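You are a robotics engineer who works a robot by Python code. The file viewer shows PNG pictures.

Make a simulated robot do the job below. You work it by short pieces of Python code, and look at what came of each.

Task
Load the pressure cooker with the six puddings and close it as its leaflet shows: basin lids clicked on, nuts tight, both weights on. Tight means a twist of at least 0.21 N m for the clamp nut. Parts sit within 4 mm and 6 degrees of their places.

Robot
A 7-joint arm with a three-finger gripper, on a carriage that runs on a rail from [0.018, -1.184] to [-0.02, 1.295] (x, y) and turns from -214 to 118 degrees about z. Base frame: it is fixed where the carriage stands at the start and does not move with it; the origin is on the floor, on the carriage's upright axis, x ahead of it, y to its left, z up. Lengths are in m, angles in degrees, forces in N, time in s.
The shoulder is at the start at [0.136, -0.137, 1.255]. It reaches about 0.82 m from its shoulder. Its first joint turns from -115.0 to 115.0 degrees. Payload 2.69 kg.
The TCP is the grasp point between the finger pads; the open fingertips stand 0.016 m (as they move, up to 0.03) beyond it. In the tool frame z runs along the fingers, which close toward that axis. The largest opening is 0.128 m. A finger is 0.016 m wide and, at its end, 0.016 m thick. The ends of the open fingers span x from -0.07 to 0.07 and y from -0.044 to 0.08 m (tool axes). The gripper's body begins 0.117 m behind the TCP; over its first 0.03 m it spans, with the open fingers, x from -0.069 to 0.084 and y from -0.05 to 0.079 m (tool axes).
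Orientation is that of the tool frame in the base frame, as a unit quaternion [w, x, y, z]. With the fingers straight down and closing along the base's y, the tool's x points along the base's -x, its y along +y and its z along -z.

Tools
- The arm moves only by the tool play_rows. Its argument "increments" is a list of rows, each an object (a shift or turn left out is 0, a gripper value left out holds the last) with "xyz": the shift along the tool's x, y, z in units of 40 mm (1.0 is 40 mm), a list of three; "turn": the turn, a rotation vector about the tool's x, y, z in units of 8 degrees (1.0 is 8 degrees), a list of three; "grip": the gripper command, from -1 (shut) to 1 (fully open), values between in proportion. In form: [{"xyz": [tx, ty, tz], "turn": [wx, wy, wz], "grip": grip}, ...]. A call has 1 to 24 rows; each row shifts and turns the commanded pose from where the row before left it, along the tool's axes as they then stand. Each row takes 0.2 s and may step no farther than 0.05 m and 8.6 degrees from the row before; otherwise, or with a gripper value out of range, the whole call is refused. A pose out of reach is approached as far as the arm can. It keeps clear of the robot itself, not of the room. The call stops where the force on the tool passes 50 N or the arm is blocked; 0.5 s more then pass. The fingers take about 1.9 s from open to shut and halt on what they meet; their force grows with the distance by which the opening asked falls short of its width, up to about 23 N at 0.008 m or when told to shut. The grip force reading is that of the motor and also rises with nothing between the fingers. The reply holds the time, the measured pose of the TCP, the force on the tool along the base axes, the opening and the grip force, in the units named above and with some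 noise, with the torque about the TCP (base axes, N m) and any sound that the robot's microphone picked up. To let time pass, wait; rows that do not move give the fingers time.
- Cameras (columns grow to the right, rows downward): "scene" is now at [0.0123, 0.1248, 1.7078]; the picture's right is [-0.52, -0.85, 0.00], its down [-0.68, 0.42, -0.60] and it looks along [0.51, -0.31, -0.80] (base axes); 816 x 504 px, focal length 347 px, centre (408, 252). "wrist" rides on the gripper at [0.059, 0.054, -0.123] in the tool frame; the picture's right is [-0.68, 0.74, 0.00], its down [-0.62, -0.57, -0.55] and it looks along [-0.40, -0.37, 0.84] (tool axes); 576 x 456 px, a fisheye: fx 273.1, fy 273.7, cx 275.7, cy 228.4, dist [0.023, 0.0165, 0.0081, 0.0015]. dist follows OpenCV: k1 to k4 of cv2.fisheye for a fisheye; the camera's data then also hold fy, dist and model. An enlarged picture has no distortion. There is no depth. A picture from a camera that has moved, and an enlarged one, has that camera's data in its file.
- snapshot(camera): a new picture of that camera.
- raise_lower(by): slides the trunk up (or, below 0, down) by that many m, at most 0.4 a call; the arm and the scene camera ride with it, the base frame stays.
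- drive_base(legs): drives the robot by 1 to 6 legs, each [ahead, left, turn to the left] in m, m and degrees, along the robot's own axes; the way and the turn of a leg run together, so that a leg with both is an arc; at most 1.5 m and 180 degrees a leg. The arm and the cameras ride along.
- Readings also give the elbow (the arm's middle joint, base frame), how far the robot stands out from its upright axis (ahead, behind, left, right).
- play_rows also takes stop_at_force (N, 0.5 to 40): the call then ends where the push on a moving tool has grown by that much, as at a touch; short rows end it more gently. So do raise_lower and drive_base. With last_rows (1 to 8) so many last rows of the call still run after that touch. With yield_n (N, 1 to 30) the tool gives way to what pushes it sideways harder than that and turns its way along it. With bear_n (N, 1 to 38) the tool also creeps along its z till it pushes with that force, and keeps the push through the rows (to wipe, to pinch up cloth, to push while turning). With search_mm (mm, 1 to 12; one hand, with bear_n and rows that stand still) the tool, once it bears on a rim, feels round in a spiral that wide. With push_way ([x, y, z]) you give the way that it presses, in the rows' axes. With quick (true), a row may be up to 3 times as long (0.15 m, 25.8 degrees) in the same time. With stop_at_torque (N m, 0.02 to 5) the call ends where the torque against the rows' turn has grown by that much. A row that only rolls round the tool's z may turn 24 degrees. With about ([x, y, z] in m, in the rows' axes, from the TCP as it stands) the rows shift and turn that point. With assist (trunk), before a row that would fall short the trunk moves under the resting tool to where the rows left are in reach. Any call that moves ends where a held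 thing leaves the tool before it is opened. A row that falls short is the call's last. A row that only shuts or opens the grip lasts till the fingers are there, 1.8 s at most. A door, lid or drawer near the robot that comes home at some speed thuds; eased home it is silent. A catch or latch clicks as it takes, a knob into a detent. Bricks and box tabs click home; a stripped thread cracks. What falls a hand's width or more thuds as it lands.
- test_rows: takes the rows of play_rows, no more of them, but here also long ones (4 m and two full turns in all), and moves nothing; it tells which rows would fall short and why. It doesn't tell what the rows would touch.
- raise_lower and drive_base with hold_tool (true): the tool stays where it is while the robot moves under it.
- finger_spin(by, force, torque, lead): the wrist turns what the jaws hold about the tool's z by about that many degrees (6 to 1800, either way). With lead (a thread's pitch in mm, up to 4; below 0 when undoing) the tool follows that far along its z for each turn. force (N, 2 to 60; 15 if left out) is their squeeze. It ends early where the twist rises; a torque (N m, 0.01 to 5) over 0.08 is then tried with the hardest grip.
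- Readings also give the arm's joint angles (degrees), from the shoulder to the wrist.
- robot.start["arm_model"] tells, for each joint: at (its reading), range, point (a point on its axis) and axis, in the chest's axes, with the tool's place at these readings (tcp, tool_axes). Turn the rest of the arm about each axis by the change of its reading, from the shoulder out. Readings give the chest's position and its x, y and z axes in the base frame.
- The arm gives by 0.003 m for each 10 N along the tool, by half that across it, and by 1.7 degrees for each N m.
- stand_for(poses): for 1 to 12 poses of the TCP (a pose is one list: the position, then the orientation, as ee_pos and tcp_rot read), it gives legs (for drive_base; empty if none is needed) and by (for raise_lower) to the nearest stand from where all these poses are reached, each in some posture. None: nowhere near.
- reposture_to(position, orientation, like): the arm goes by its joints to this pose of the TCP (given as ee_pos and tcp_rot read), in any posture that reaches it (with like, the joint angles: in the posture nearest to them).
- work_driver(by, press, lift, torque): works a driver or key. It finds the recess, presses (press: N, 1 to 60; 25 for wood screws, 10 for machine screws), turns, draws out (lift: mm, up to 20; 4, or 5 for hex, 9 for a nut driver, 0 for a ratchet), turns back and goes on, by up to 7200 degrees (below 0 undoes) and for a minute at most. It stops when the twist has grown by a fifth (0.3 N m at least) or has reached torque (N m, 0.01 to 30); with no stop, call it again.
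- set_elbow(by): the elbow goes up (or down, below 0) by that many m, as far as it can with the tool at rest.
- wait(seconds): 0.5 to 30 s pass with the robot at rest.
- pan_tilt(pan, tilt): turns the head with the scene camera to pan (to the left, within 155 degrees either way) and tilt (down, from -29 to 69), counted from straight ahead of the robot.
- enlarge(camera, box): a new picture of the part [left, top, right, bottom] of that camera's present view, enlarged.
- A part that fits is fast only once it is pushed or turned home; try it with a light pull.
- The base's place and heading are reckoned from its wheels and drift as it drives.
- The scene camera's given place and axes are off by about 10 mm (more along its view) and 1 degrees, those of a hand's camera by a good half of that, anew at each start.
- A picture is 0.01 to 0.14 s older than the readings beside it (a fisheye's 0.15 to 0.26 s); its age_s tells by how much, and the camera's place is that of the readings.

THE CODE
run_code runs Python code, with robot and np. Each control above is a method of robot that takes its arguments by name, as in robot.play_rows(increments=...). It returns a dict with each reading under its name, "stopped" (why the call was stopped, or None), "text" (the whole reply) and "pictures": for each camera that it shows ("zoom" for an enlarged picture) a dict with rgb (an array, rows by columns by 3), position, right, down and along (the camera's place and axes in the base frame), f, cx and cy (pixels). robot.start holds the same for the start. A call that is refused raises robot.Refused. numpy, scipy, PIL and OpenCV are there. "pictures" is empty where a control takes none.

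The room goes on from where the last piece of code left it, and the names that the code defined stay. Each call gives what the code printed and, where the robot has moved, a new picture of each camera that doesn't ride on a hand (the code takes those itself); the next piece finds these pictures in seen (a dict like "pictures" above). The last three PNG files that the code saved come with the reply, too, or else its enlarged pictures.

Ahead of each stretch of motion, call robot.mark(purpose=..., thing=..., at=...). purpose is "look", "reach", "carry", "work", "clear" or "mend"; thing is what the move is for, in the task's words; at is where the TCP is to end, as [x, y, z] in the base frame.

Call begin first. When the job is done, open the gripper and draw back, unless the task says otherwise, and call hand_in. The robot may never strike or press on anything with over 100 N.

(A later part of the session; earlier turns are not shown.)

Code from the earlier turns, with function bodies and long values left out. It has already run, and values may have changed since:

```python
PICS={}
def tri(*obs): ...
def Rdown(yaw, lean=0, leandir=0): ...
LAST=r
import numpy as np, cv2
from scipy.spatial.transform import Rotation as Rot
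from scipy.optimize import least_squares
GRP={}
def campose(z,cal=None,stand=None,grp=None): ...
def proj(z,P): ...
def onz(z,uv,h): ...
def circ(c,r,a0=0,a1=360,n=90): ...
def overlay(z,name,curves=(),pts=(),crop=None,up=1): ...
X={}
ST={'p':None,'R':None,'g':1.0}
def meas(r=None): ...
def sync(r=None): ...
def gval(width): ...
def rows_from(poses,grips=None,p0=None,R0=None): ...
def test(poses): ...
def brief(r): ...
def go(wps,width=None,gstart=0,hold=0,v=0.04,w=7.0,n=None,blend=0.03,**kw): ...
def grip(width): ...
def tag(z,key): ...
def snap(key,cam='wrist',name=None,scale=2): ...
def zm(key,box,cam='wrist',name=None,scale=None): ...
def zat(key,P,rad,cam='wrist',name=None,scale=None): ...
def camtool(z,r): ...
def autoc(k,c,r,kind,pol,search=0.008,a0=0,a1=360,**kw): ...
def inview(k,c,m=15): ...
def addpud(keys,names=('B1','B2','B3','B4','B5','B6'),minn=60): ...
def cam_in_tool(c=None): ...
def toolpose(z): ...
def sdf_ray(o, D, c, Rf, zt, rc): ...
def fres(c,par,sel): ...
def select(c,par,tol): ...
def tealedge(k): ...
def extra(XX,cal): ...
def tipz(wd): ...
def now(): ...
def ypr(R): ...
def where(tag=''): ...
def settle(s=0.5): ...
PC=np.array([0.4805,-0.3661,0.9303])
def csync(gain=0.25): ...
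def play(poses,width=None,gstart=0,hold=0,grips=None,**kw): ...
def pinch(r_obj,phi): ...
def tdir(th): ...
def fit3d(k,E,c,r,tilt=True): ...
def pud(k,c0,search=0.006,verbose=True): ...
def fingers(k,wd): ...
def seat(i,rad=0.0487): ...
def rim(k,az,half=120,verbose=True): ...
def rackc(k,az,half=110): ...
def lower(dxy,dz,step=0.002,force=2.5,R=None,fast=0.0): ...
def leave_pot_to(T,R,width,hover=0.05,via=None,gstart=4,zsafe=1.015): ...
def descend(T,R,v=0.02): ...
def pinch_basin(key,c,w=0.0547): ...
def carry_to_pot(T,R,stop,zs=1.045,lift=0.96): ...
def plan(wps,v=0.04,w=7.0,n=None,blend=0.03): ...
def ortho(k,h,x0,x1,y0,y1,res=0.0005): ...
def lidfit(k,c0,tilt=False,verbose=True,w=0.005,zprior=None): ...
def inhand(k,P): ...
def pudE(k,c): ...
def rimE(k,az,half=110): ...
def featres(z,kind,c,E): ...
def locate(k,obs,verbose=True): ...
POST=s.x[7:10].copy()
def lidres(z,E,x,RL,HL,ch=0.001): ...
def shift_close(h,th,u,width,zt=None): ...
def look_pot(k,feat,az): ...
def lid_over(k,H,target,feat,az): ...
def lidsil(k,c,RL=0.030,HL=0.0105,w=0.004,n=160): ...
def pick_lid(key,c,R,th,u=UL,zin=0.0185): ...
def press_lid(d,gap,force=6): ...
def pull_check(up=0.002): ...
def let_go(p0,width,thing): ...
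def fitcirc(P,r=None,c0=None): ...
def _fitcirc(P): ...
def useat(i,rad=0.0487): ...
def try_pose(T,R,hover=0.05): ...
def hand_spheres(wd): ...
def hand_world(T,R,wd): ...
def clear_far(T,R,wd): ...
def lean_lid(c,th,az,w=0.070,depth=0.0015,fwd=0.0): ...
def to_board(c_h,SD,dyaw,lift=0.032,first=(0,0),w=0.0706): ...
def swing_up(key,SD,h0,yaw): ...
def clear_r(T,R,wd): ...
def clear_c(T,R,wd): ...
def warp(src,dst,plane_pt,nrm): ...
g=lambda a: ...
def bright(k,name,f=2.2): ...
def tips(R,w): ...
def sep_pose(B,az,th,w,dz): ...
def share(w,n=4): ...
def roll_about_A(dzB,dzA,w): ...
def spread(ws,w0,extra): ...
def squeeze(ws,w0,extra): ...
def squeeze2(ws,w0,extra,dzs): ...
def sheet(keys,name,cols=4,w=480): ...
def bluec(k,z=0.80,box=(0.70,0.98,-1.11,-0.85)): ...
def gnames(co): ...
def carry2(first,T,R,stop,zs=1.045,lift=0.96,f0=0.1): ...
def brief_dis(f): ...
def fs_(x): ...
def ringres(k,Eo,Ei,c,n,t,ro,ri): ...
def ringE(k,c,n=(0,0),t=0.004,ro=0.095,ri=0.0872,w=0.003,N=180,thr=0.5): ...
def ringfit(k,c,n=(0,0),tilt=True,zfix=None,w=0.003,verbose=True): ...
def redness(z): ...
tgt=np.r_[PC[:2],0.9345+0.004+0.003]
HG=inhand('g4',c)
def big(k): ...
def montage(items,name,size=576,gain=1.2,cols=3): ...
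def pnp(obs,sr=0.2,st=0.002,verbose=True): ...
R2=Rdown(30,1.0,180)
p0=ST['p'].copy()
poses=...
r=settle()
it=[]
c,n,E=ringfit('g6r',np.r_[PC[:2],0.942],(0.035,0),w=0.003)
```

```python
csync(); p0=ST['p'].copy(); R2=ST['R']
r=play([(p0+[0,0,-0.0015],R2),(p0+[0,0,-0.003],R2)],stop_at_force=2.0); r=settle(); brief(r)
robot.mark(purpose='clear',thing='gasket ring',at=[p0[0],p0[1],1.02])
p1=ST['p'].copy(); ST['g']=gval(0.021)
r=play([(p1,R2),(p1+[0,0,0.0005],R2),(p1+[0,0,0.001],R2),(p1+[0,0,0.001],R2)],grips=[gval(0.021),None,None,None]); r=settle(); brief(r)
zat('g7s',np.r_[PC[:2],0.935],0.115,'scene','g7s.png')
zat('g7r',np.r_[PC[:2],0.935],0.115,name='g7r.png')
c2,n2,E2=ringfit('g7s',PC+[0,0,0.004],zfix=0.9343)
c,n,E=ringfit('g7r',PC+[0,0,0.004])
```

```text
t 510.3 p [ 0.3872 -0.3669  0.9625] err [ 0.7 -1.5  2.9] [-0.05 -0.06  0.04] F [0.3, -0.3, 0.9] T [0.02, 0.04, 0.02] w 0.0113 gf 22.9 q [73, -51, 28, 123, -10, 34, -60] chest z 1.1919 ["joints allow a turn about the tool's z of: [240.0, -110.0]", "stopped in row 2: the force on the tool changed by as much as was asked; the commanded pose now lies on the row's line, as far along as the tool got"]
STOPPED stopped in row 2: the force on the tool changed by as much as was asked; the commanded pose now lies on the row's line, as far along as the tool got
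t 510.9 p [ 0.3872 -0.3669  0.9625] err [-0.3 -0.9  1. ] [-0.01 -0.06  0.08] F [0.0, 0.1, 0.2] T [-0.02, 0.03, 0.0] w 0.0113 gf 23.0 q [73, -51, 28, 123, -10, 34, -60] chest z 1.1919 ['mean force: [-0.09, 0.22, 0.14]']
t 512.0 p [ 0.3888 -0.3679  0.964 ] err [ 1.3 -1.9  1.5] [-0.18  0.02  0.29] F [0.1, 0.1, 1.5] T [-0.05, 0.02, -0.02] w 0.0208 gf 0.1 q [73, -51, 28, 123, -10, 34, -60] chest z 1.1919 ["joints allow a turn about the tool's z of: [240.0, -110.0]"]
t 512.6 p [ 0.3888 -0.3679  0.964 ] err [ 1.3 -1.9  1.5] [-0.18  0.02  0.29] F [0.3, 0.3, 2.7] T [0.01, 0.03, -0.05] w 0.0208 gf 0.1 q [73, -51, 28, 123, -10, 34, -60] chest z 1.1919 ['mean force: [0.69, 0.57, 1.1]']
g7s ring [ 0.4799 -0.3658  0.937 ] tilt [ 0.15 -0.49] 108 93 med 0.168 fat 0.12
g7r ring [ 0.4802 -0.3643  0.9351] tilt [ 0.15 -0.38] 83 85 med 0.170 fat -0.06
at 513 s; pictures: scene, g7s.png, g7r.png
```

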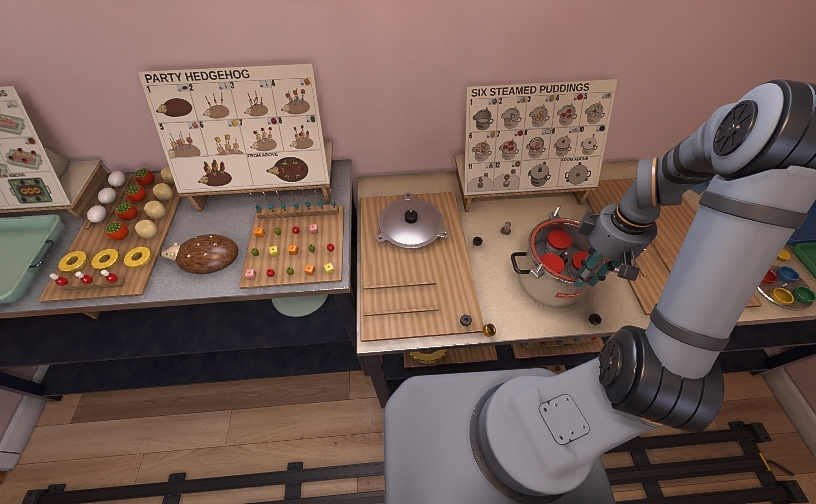

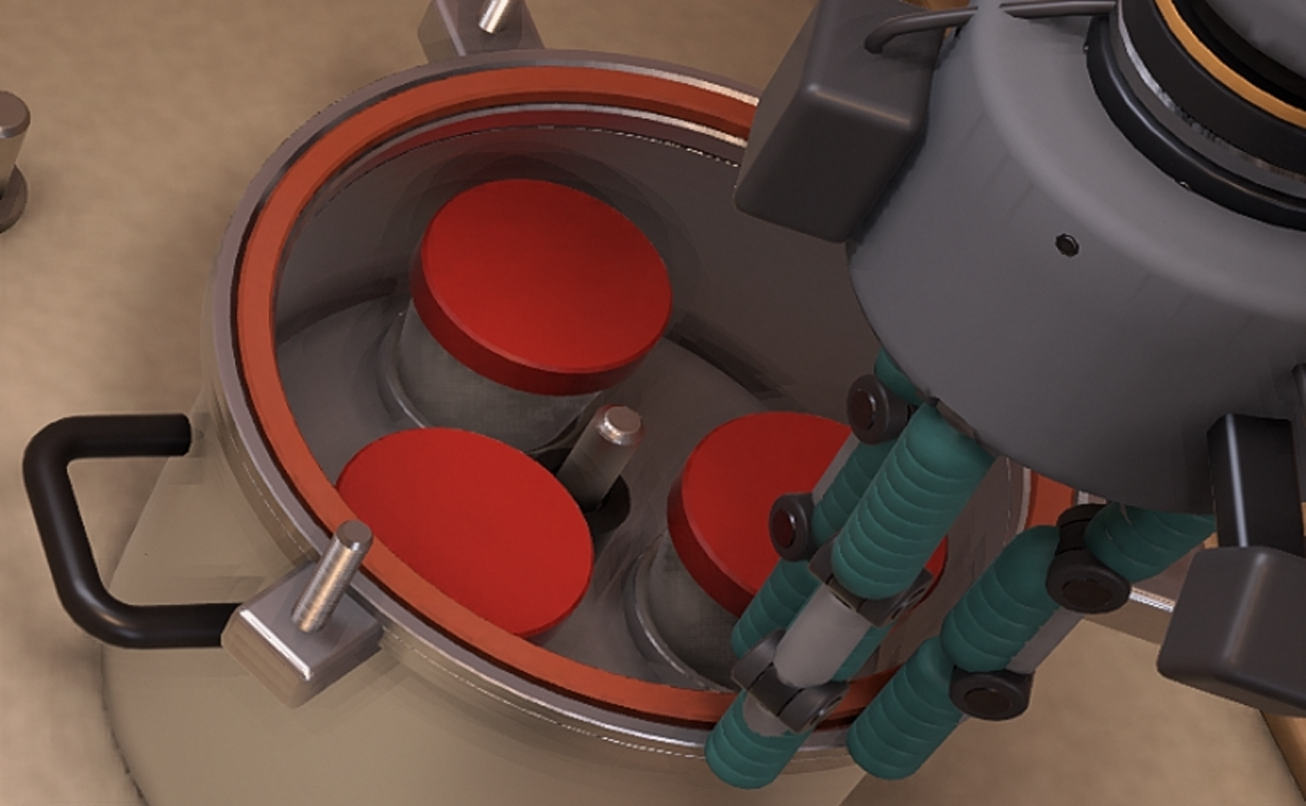

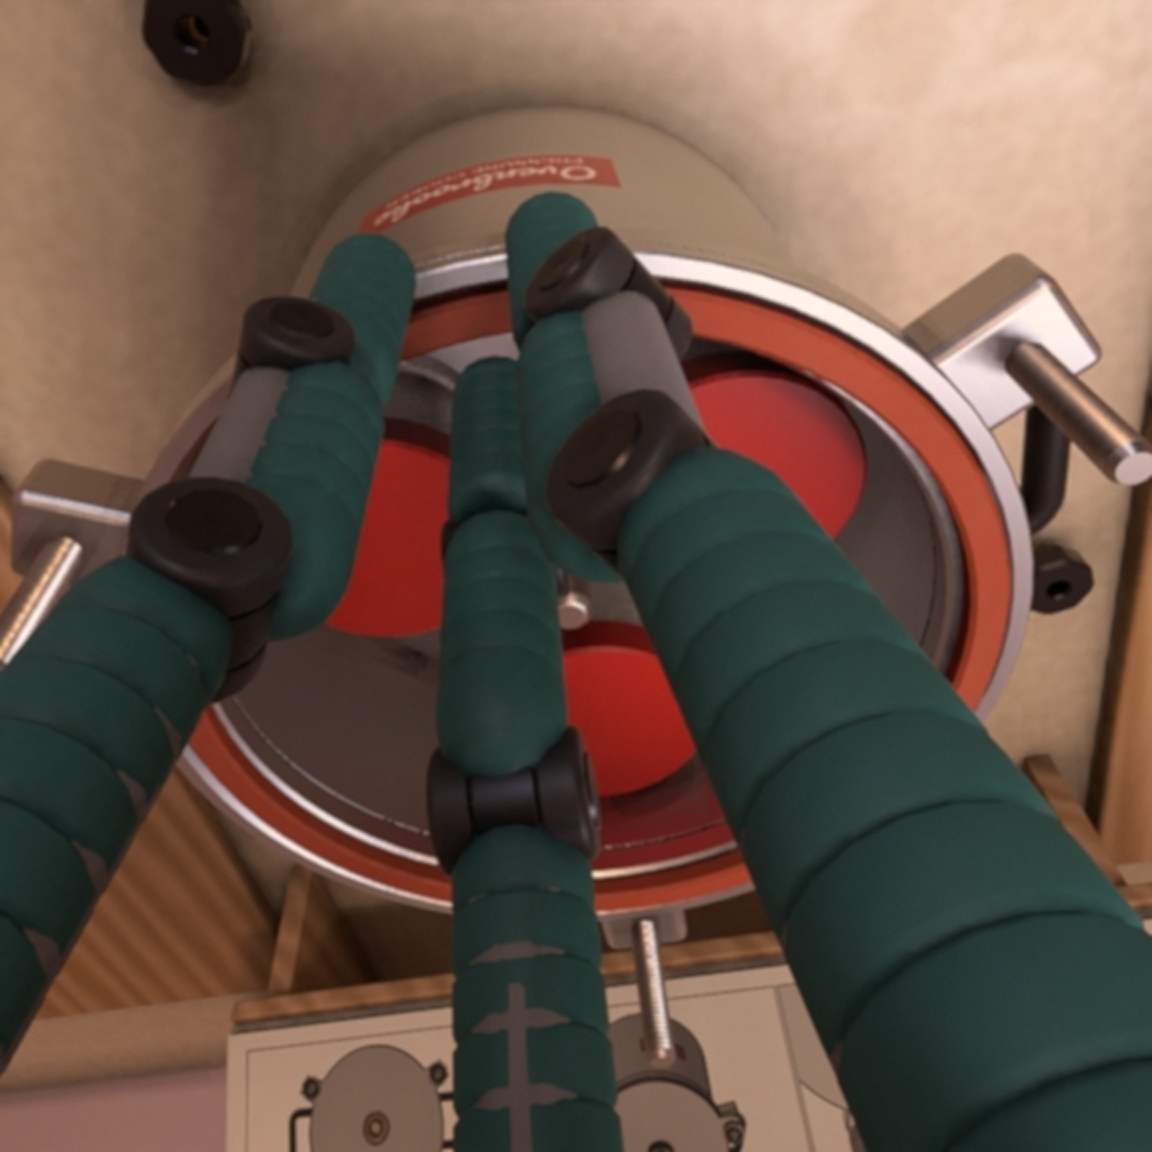

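```python
zat('s2pl',np.array([0.71,0.014,0.82]),0.115,'scene','s2pl.png')
zat('s2kn',np.array([0.70,0.015,0.84]),0.04,'scene','s2kn.png'); bright('s2kn','s2kn.png',1.8)
bright('s1pl','a.png',1.3)
```

```text
at 513 s; pictures: s2pl.png, s2kn.png, a.png
```

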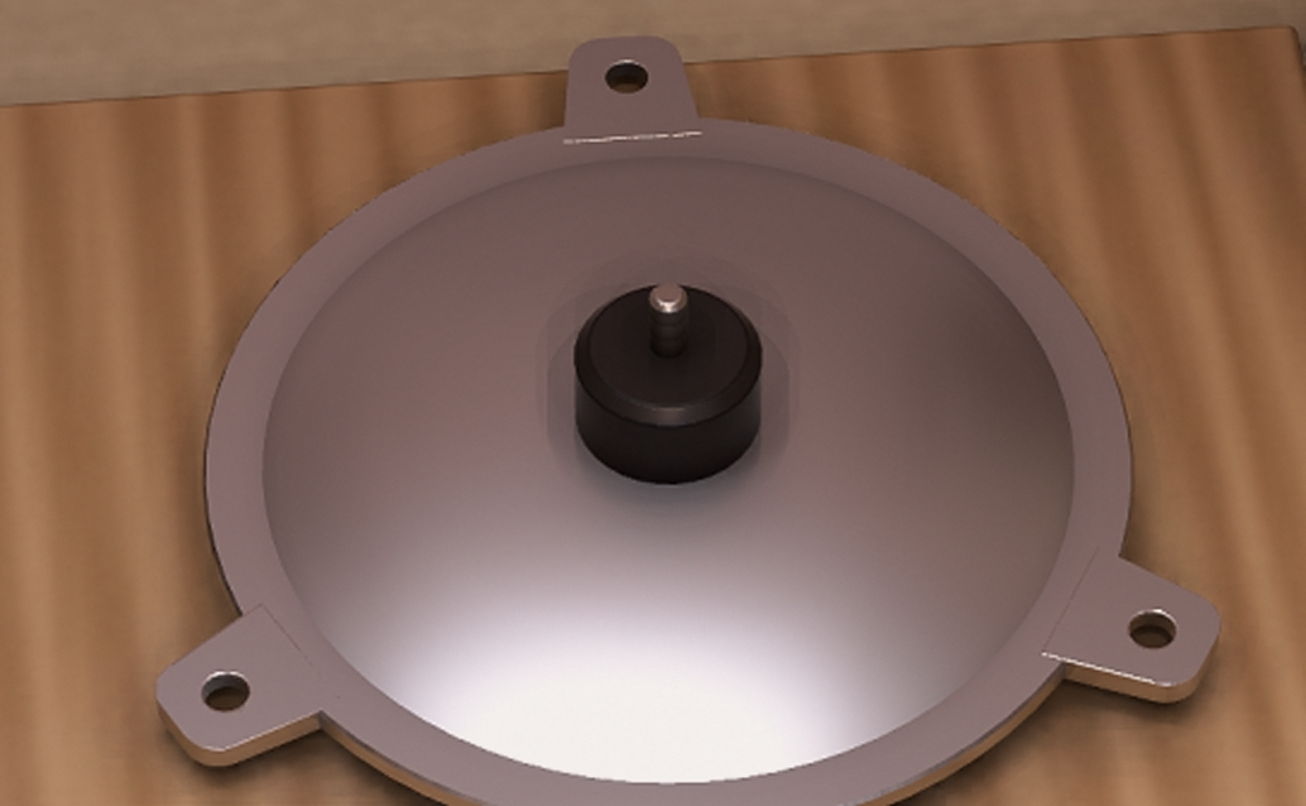

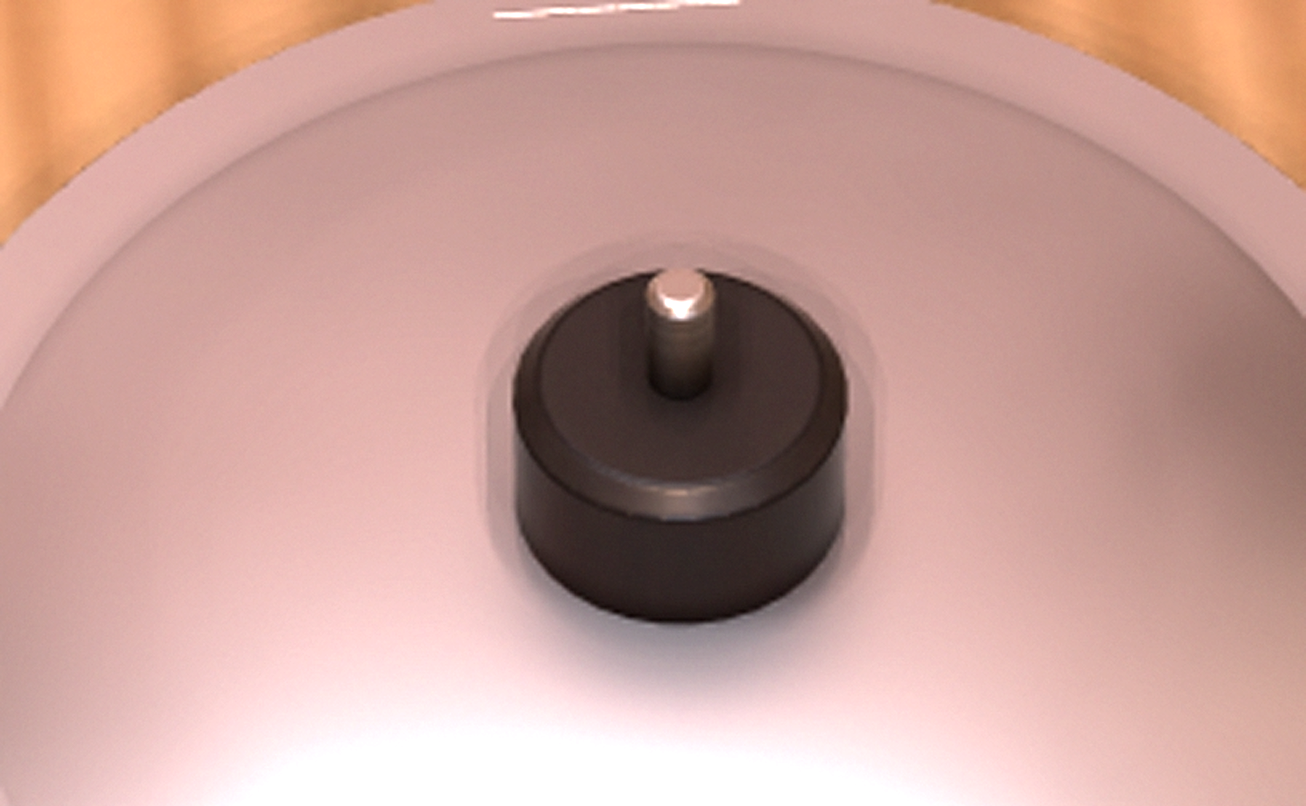

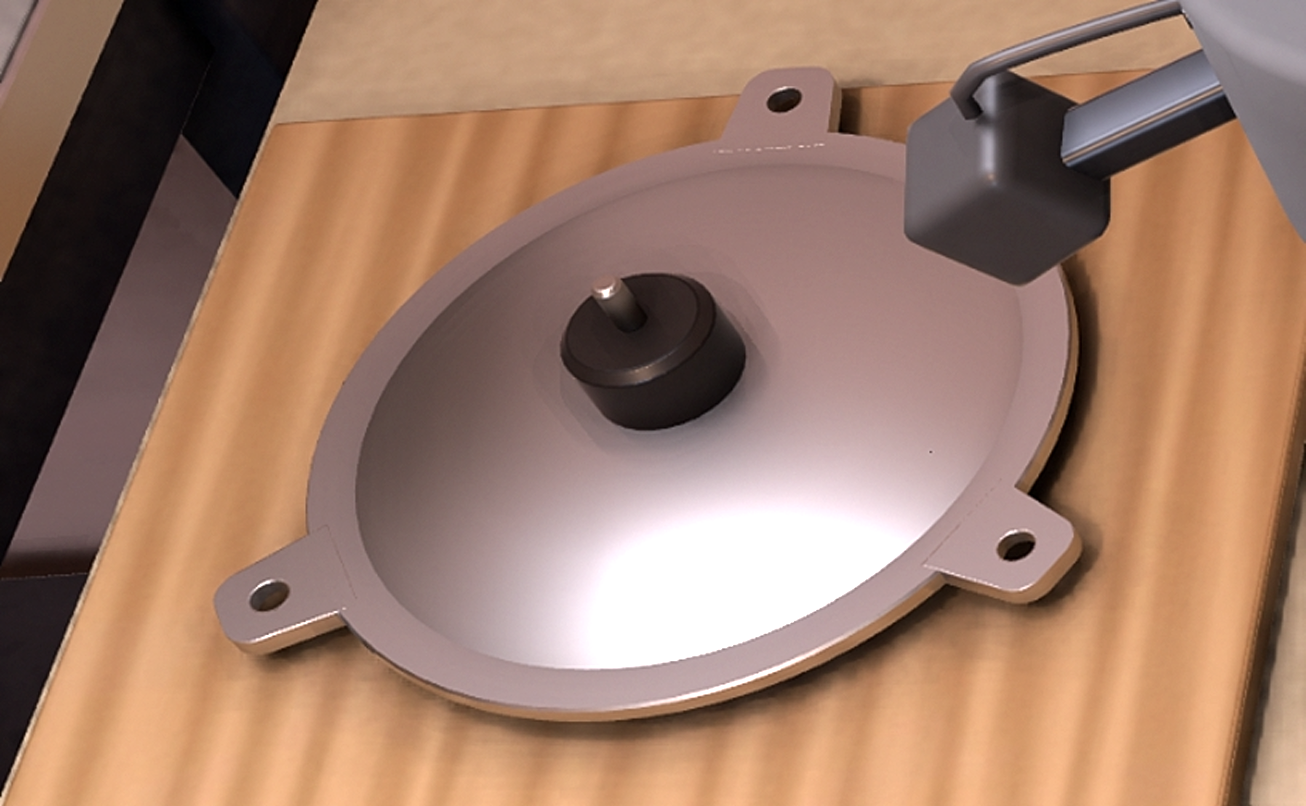

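```python
P1=tri(('s2pl',(225.5,692)),('s1pl',(269,595))); P2=tri(('s2pl',(1152,629.5)),('s1pl',(1016,546))); P3=tri(('s2pl',(626.5,76)),('s1pl',(784,99.5))); PV=tri(('s2pl',(668,294)),('s1pl',(606,286)))
print(P1,P2,P3,PV)
LH=np.array([P1[0],P2[0],P3[0]]); cc=LH.mean(0); print(cc,np.linalg.norm(LH-cc,axis=1),np.degrees(np.arctan2((LH-cc)[:,1],(LH-cc)[:,0])))
# knob: heights on the axis, from the near view
ax_=onz('s2kn',(680,287),PV[0][2]); print('axis',ax_)
def zon(k,uv,xy):
    f=lambda z: np.linalg.norm((np.ravel(proj(k,np.r_[xy,z]))-uv))
    zs=np.arange(0.78,1.05,0.0001); return zs[np.argmin([f(z) for z in zs])]
ztop=zon('s2kn',np.array([680,377]),ax_[:2]); print('knob top',ztop)
r_=np.linalg.norm(onz('s2kn',(513,395),ztop-0.003)-onz('s2kn',(849,392),ztop-0.003))/2; print('knob r',r_)
print('knob bottom',zon('s2kn',np.array([681,623]),ax_[:2]+[-r_,0.002]),'chamfer end',zon('s2kn',np.array([681,519]),ax_[:2]+[-r_,0.002]))
print('vent r',np.linalg.norm(onz('s2kn',(646,300),PV[0][2]-0.002)-onz('s2kn',(716,300),PV[0][2]-0.002))/2)
print('hole r',np.linalg.norm(onz('s2pl',(202,692),P1[0][2])-onz('s2pl',(250,692),P1[0][2]))/2,'lid r',np.linalg.norm(onz('s2pl',(205,470),P1[0][2])-onz('s2pl',(1133,470),P1[0][2]))/2)
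```

```text
(array([0.6423, 0.1106, 0.8087]), array([0.0003, 0.0003])) (array([ 0.6454, -0.0846,  0.8084]), array([0.0004, 0.0004])) (array([0.8128, 0.0155, 0.8089]), array([0.0004, 0.0004])) (array([0.7005, 0.0138, 0.8595]), array([0.0007, 0.0007]))
[0.7002 0.0138 0.8087] [0.1127 0.1126 0.1127] [ 120.867  -119.1067    0.8395]
axis [0.7013 0.0138 0.8595]
knob top 0.843599999999993
knob r 0.019960506803705192
knob bottom 0.8222999999999954 chamfer end 0.8413999999999933
vent r 0.004102872670801415
hole r 0.005022667130772411 lid r 0.10014865795248128
at 513 s; pictures: none, as the robot has not moved
```

```python
KC=np.array([0.7003,0.0138,0.8436]); R=Rdown(20); TK=np.r_[KC[:2],0.8248+tipz(0.04)]; print(TK)
csync(); p0=ST['p'].copy()
p=plan([(np.r_[p0[:2],1.03],None),(np.array([0.52,-0.17,1.035]),Rdown(25)),(np.array([0.685,0.0,0.96]),R),(TK+[0,0,0.06],R),(TK+[0,0,0.035],R)],blend=0.035); print(len(p),test(p))
robot.mark(purpose='reach',thing='pot lid',at=TK.tolist())
r=play(p,width=0.06,gstart=2); settle(); where()
it=[]
for i,P in enumerate(LH): zat('k1h%d'%i,P,0.016); it.append(('k1h%d'%i,[circ(P,0.005,n=40)],[]))
zat('k1k',KC,0.032); it.append(('k1k',[circ(KC-[0,0,0.0025],0.02),circ(KC,0.017),circ(np.r_[KC[:2],0.8595],0.003)],[]))
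montage(it,'a.png',cols=4,size=480)
zat('k1s',np.r_[PC[:2],0.935],0.115,'scene','k1s.png')
```

```text
[0.7003 0.0138 0.8543]
17 every row is in reach
t 516.4 p [0.6995 0.0121 0.8858] err [-0.8 -1.7 -3.5] [0.07 0.25 0.15] F [-0.3, 0.3, 0.3] T [0.01, 0.0, 0.02] w 0.0598 gf 0.1 q [8, -23, 71, 49, -20, 71, -24] chest z 1.1919 ["joints allow a turn about the tool's z of: [200.0, -140.0]"]
 cam pose [0.6986 0.0129 0.8872] yaw,lean x,y [20.18 -0.22  0.14] err mm [-1.7 -0.9 -2.1] [0.14 0.22 0.18]
at 517 s; pictures: scene, a.png, k1s.png
```

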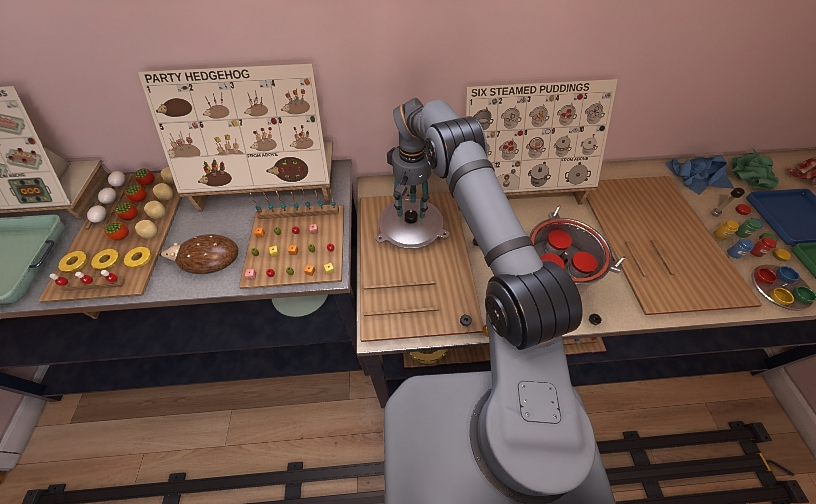

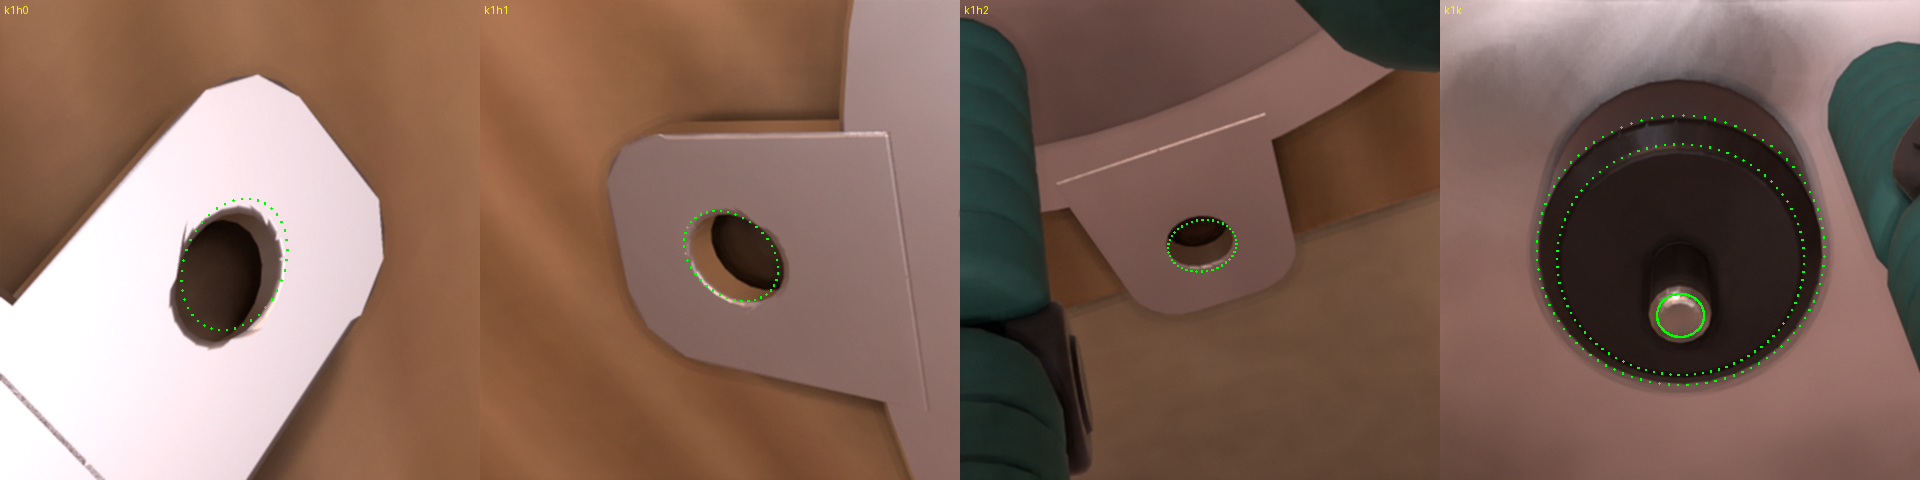

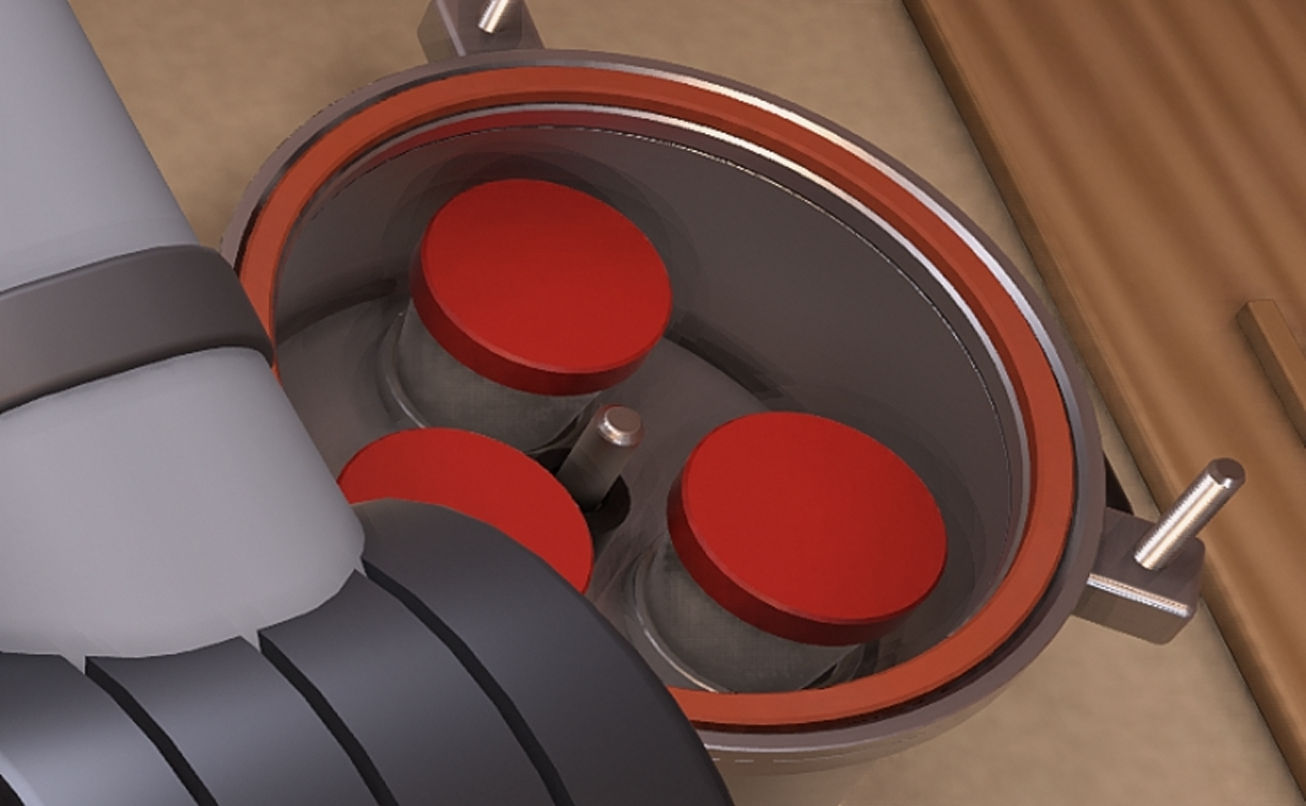

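```python
pnp([('k1h0',LH[0],(545,665)),('k1h1',LH[1],(617,617)),('k1h2',LH[2],(578,581)),('k1k',np.r_[KC[:2],0.8595],(576,758))])
h=inhand('k1k',KC); print(h)
csync(); P=ST['p']+ST['R'].apply(h-[0,0,TK[2]-KC[2]]); print(P)
descend(P,R); settle(); where()
zat('k2k',KC,0.045); 
print(LAST['ft_force'],LAST['mean force'])
montage([('k2k',[circ(KC-[0,0,0.0025],0.02),circ(KC,0.017),circ(np.r_[KC[:2],0.8595],0.003)],[])],'a.png',size=1152)
zat('k2s',KC,0.05,'scene','k2s.png')
```

```text
pose fix [ 0.04 -0.05  0.04] [-0.74  0.11  1.41] res mm [ 0.04 -0.12  0.11  0.12 -0.23  0.07  0.06 -0.06]
[-0.0026  0.0011  0.0451]
[0.7007 0.0148 0.8529]
t 518.0 p [0.7008 0.0153 0.8533] err [0.1 0.5 0.4] [-0.02  0.11  0.28] F [-0.2, -0.4, -0.1] T [0.01, 0.03, -0.02] w 0.0598 gf 0.1 q [8, -24, 76, 45, -19, 69, -23] chest z 1.1918 ["joints allow a turn about the tool's z of: [200.0, -150.0]"]
 cam pose [0.7002 0.0139 0.8549] yaw,lean x,y [20.1  -0.03 -0.11] err mm [-0.5 -0.9  2.1] [-0.11  0.03  0.1 ]
[0.3, 0.7, 0.4] [0.11, 0.04, 0.03]
at 518 s; pictures: scene, a.png, k2s.png
```

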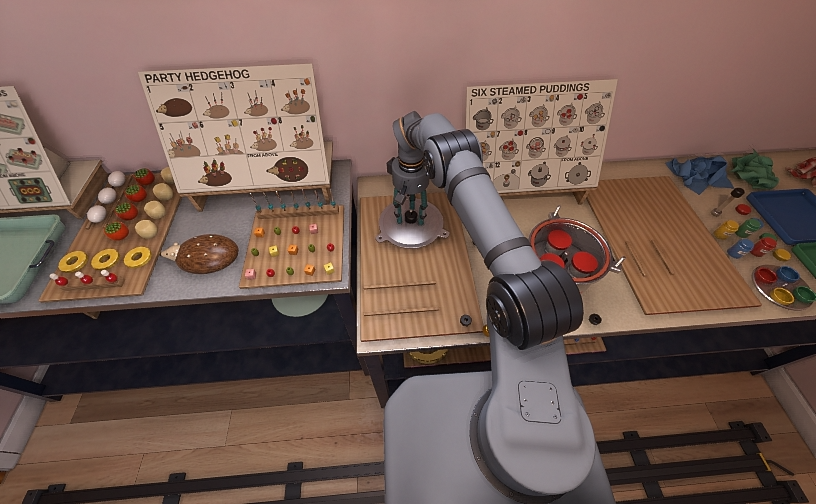

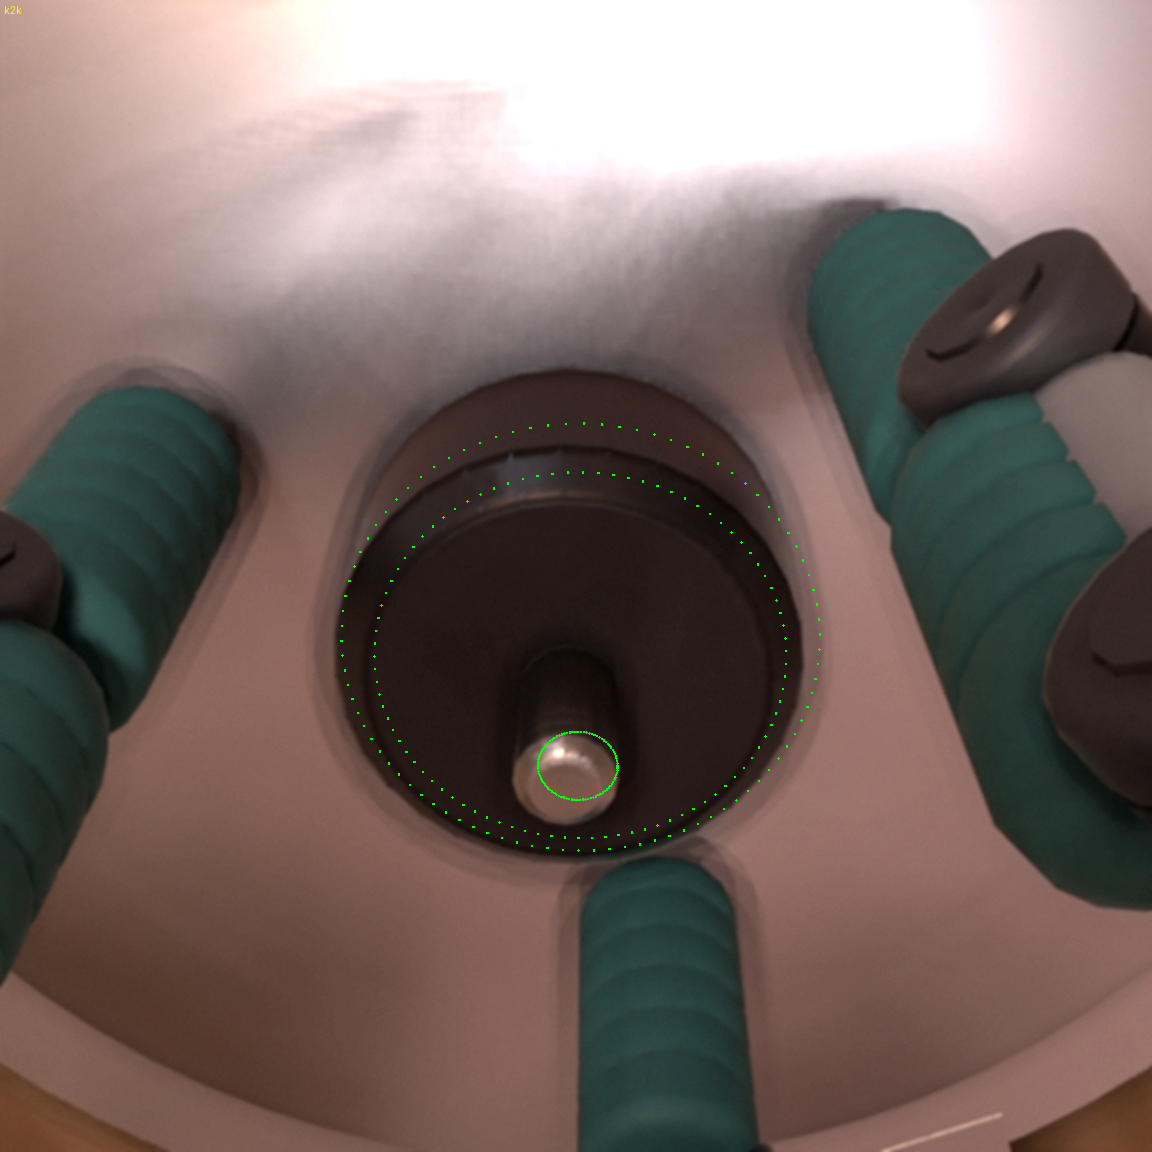

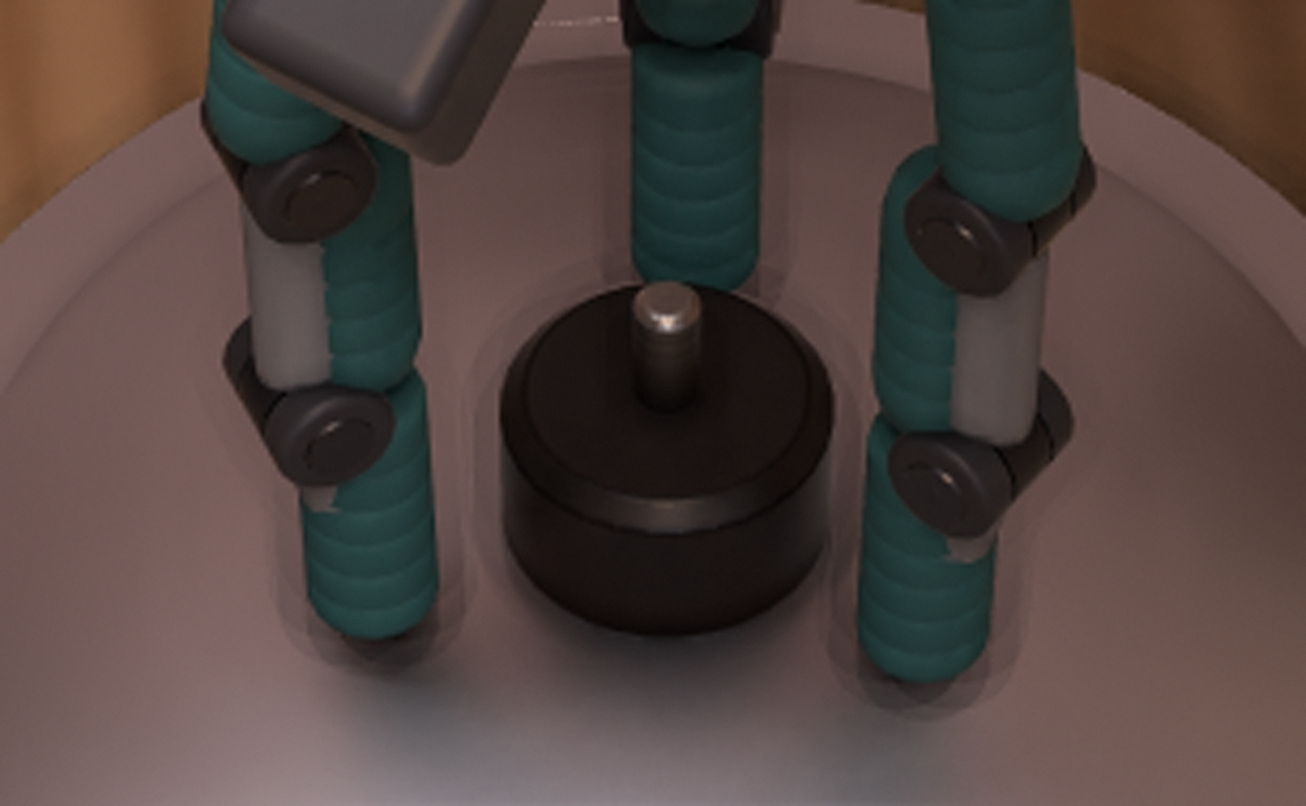

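```python
pnp([('k2k',np.r_[KC[:2],0.8595],(566,779)),('k2k',KC,(568,672))],sr=0.1)
h=inhand('k2k',KC); print(h)
csync(); P=ST['p']+ST['R'].apply(np.r_[h[:2],0]); ST['g']=-1
r=play([(P,R)]*6,grips=[-1]+[None]*5); r=settle(); brief(r)
TP=np.r_[PC[:2],TK[2]+(0.9405-0.8087)]
robot.mark(purpose='carry',thing='pot lid',at=TP.tolist())
csync(); go([(ST['p']+[0,0,0.025],R)],v=0.009); r=settle(); brief(r); p_,R_=where()
LH1=LH+[0,0,p_[2]-TK[2]]
it=[]
for i,P in enumerate(LH1): zat('k3h%d'%i,P,0.016); it.append(('k3h%d'%i,[circ(P,0.005,n=40)],[]))
V1=np.r_[KC[:2],0.8595+p_[2]-TK[2]]; zat('k3k',V1,0.016); it.append(('k3k',[circ(V1,0.003)],[]))
montage(it,'a.png',cols=4,size=480)
```

```text
pose fix [ 0.01 -0.02  0.  ] [ 0.7   0.66 -2.16] res mm [-0.07 -0.2   0.08  0.19]
[0.0007 0.0009 0.0092]
t 519.7 p [0.7007 0.0138 0.854 ] err [ 1.5 -0.8 -0.9] [0.   0.   0.28] F [1.0, 0.1, 0.8] T [-0.07, -0.03, 0.1] w 0.0388 gf 23.0 q [9, -25, 76, 46, -18, 68, -23] chest z 1.1918 ['mean force: [1.59, 0.22, 0.73]', "joints allow a turn about the tool's z of: [190.0, -150.0]"]
t 520.2 p [0.7005 0.0138 0.854 ] err [ 1.3 -0.8 -0.9] [0.   0.   0.28] F [1.1, -0.3, 1.7] T [0.04, 0.13, 0.16] w 0.0388 gf 22.7 q [9, -25, 76, 46, -18, 68, -23] chest z 1.1918 ['mean force: [1.0, -0.04, 0.39]']
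t 521.5 p [0.6985 0.0144 0.8779] err [-1.3 -1.6 -1.2] [0.11 0.02 0.28] F [-0.2, 0.7, -6.4] T [0.03, 0.01, 0.02] w 0.0388 gf 22.8 q [9, -26, 72, 48, -19, 70, -23] chest z 1.1922 ["joints allow a turn about the tool's z of: [200.0, -140.0]"]
t 522.0 p [0.6986 0.0145 0.8778] err [-1.2 -1.5 -1.3] [0.11 0.02 0.28] F [0.2, -0.2, -7.5] T [0.03, -0.02, 0.0] w 0.0388 gf 23.0 q [9, -26, 72, 48, -19, 70, -23] chest z 1.1922 ['mean force: [-0.26, -0.27, -6.94]']
 cam pose [0.6986 0.0165 0.8779] yaw,lean x,y [20.19  0.06  0.08] err mm [-1.2  0.5 -1.2] [ 0.08 -0.06  0.19]
at 522 s; pictures: scene, a.png
```

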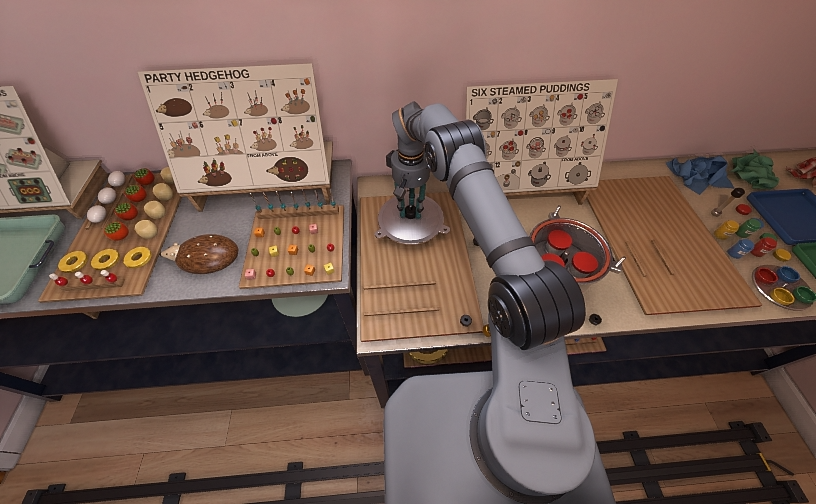

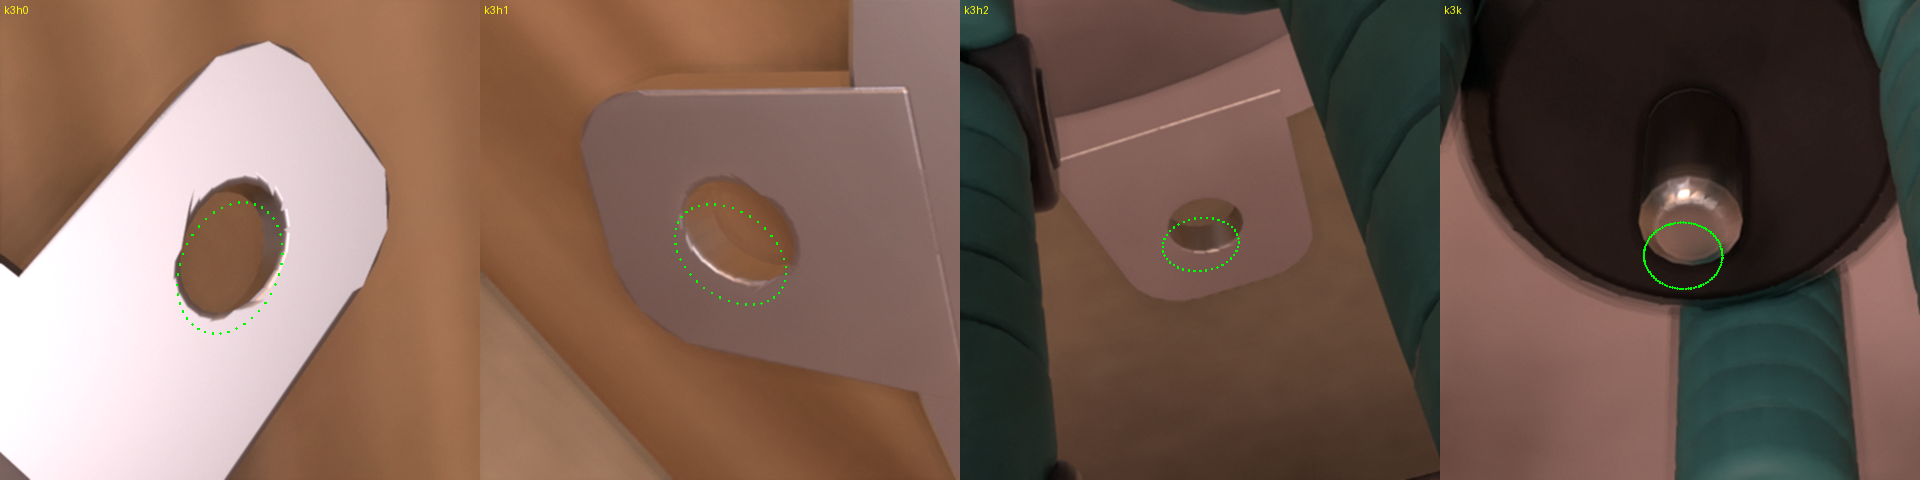

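```python
LM=np.array([[0.1126*np.cos(a),0.1126*np.sin(a),0] for a in np.radians([120.9,240.9,0.9])]+[[0,0,0.0508]])
def lidpose(obs,x0,verbose=True):
    """obs: (key,index,uv); gives centre of the lug plane and rotation vector"""
    def f(x):
        Pw=x[:3]+Rot.from_rotvec(x[3:]).apply(LM); out=[]
        for k,i,uv in obs:
            z=PICS[k]; p,_=campose(z); mm=np.linalg.norm(Pw[i]-p)/(z['f']*z['scale'])
            out.append((np.ravel(proj(k,Pw[i]))-np.array(uv))*mm*1000)
        return np.concatenate(out)
    s=least_squares(f,np.r_[x0,0,0,0],x_scale=0.001)
    if verbose: print('lid',s.x[:3],'rot',np.degrees(s.x[3:]).round(2),'res',s.fun.round(2))
    return s.x
x=lidpose([('k3h0',0,np.array([232,247])*2.4),('k3h1',1,np.array([261,231])*2.4),('k3h2',2,np.array([246,225])*2.4),('k3k',3,np.array([249,229])*2.4)],LH1.mean(0))
HP=np.array([inhand('k3k',P) for P in x[:3]+Rot.from_rotvec(x[3:]).apply(LM)]); print(HP,HP[:3].mean(0))
ST3=np.array([X['studL'],X['studR'],X['studB']]); SC=ST3.mean(0); print(SC)
Rfit,_=Rot.align_vectors(ST3-SC,HP[:3]-HP[:3].mean(0)); print(ypr(Rfit))
R=Rfit; Th=SC+[0,0,0.006+0.015]-R.apply(HP[:3].mean(0)); print(Th)
csync(); p0=ST['p'].copy()
p=plan([(np.array([0.67,0.01,0.96]),None),(np.array([0.60,-0.05,1.055]),None),(np.array([0.52,-0.25,1.062]),R),(np.r_[Th[:2],1.062],R),(Th,R)],v=0.03,blend=0.035); print(len(p),test(p))
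r=play(p); r=settle(); brief(r); where()
zat('k4s',np.r_[PC[:2],0.965],0.14,'scene','k4s.png'); snap('k4','wrist','k4.png')
```

```text
lid [0.6987 0.015  0.8308] rot [0.3  0.01 0.06] res [ 0.15  0.06 -0.03  0.18 -0.02 -0.04 -0.15 -0.26]
[[ 0.0215  0.1106  0.0467]
 [ 0.0855 -0.0736  0.0475]
 [-0.1061 -0.0369  0.0473]
 [ 0.0003 -0.0002 -0.0037]] [0.0003 0.     0.0471]
[ 0.4807 -0.3663  0.9667]
[20.05  0.06 -0.25]
[ 0.4809 -0.366   1.0348]
21 every row is in reach
t 526.7 p [ 0.4836 -0.3676  1.0374] err [ 2.7 -1.6  2.6] [-0.04  0.36 -0.24] F [-0.3, 0.2, -7.6] T [0.03, 0.0, -0.05] w 0.0388 gf 22.6 q [59, -38, 27, 102, -17, 61, -57] chest z 1.1921 ["joints allow a turn about the tool's z of: [240.0, -110.0]"]
t 527.2 p [ 0.483  -0.3673  1.0363] err [ 2.1 -1.3  1.5] [-0.04  0.36 -0.24] F [0.1, 0.5, -7.0] T [0.02, 0.01, -0.01] w 0.0388 gf 23.3 q [59, -38, 27, 101, -17, 61, -57] chest z 1.1921 ['mean force: [0.42, -0.15, -7.21]']
 cam pose [ 0.4842 -0.367   1.0363] yaw,lean x,y [19.76 -0.25 -0.22] err mm [ 3.3 -0.9  1.5] [ 0.02  0.31 -0.29]
at 527 s; pictures: scene, k4s.png, k4.png
```

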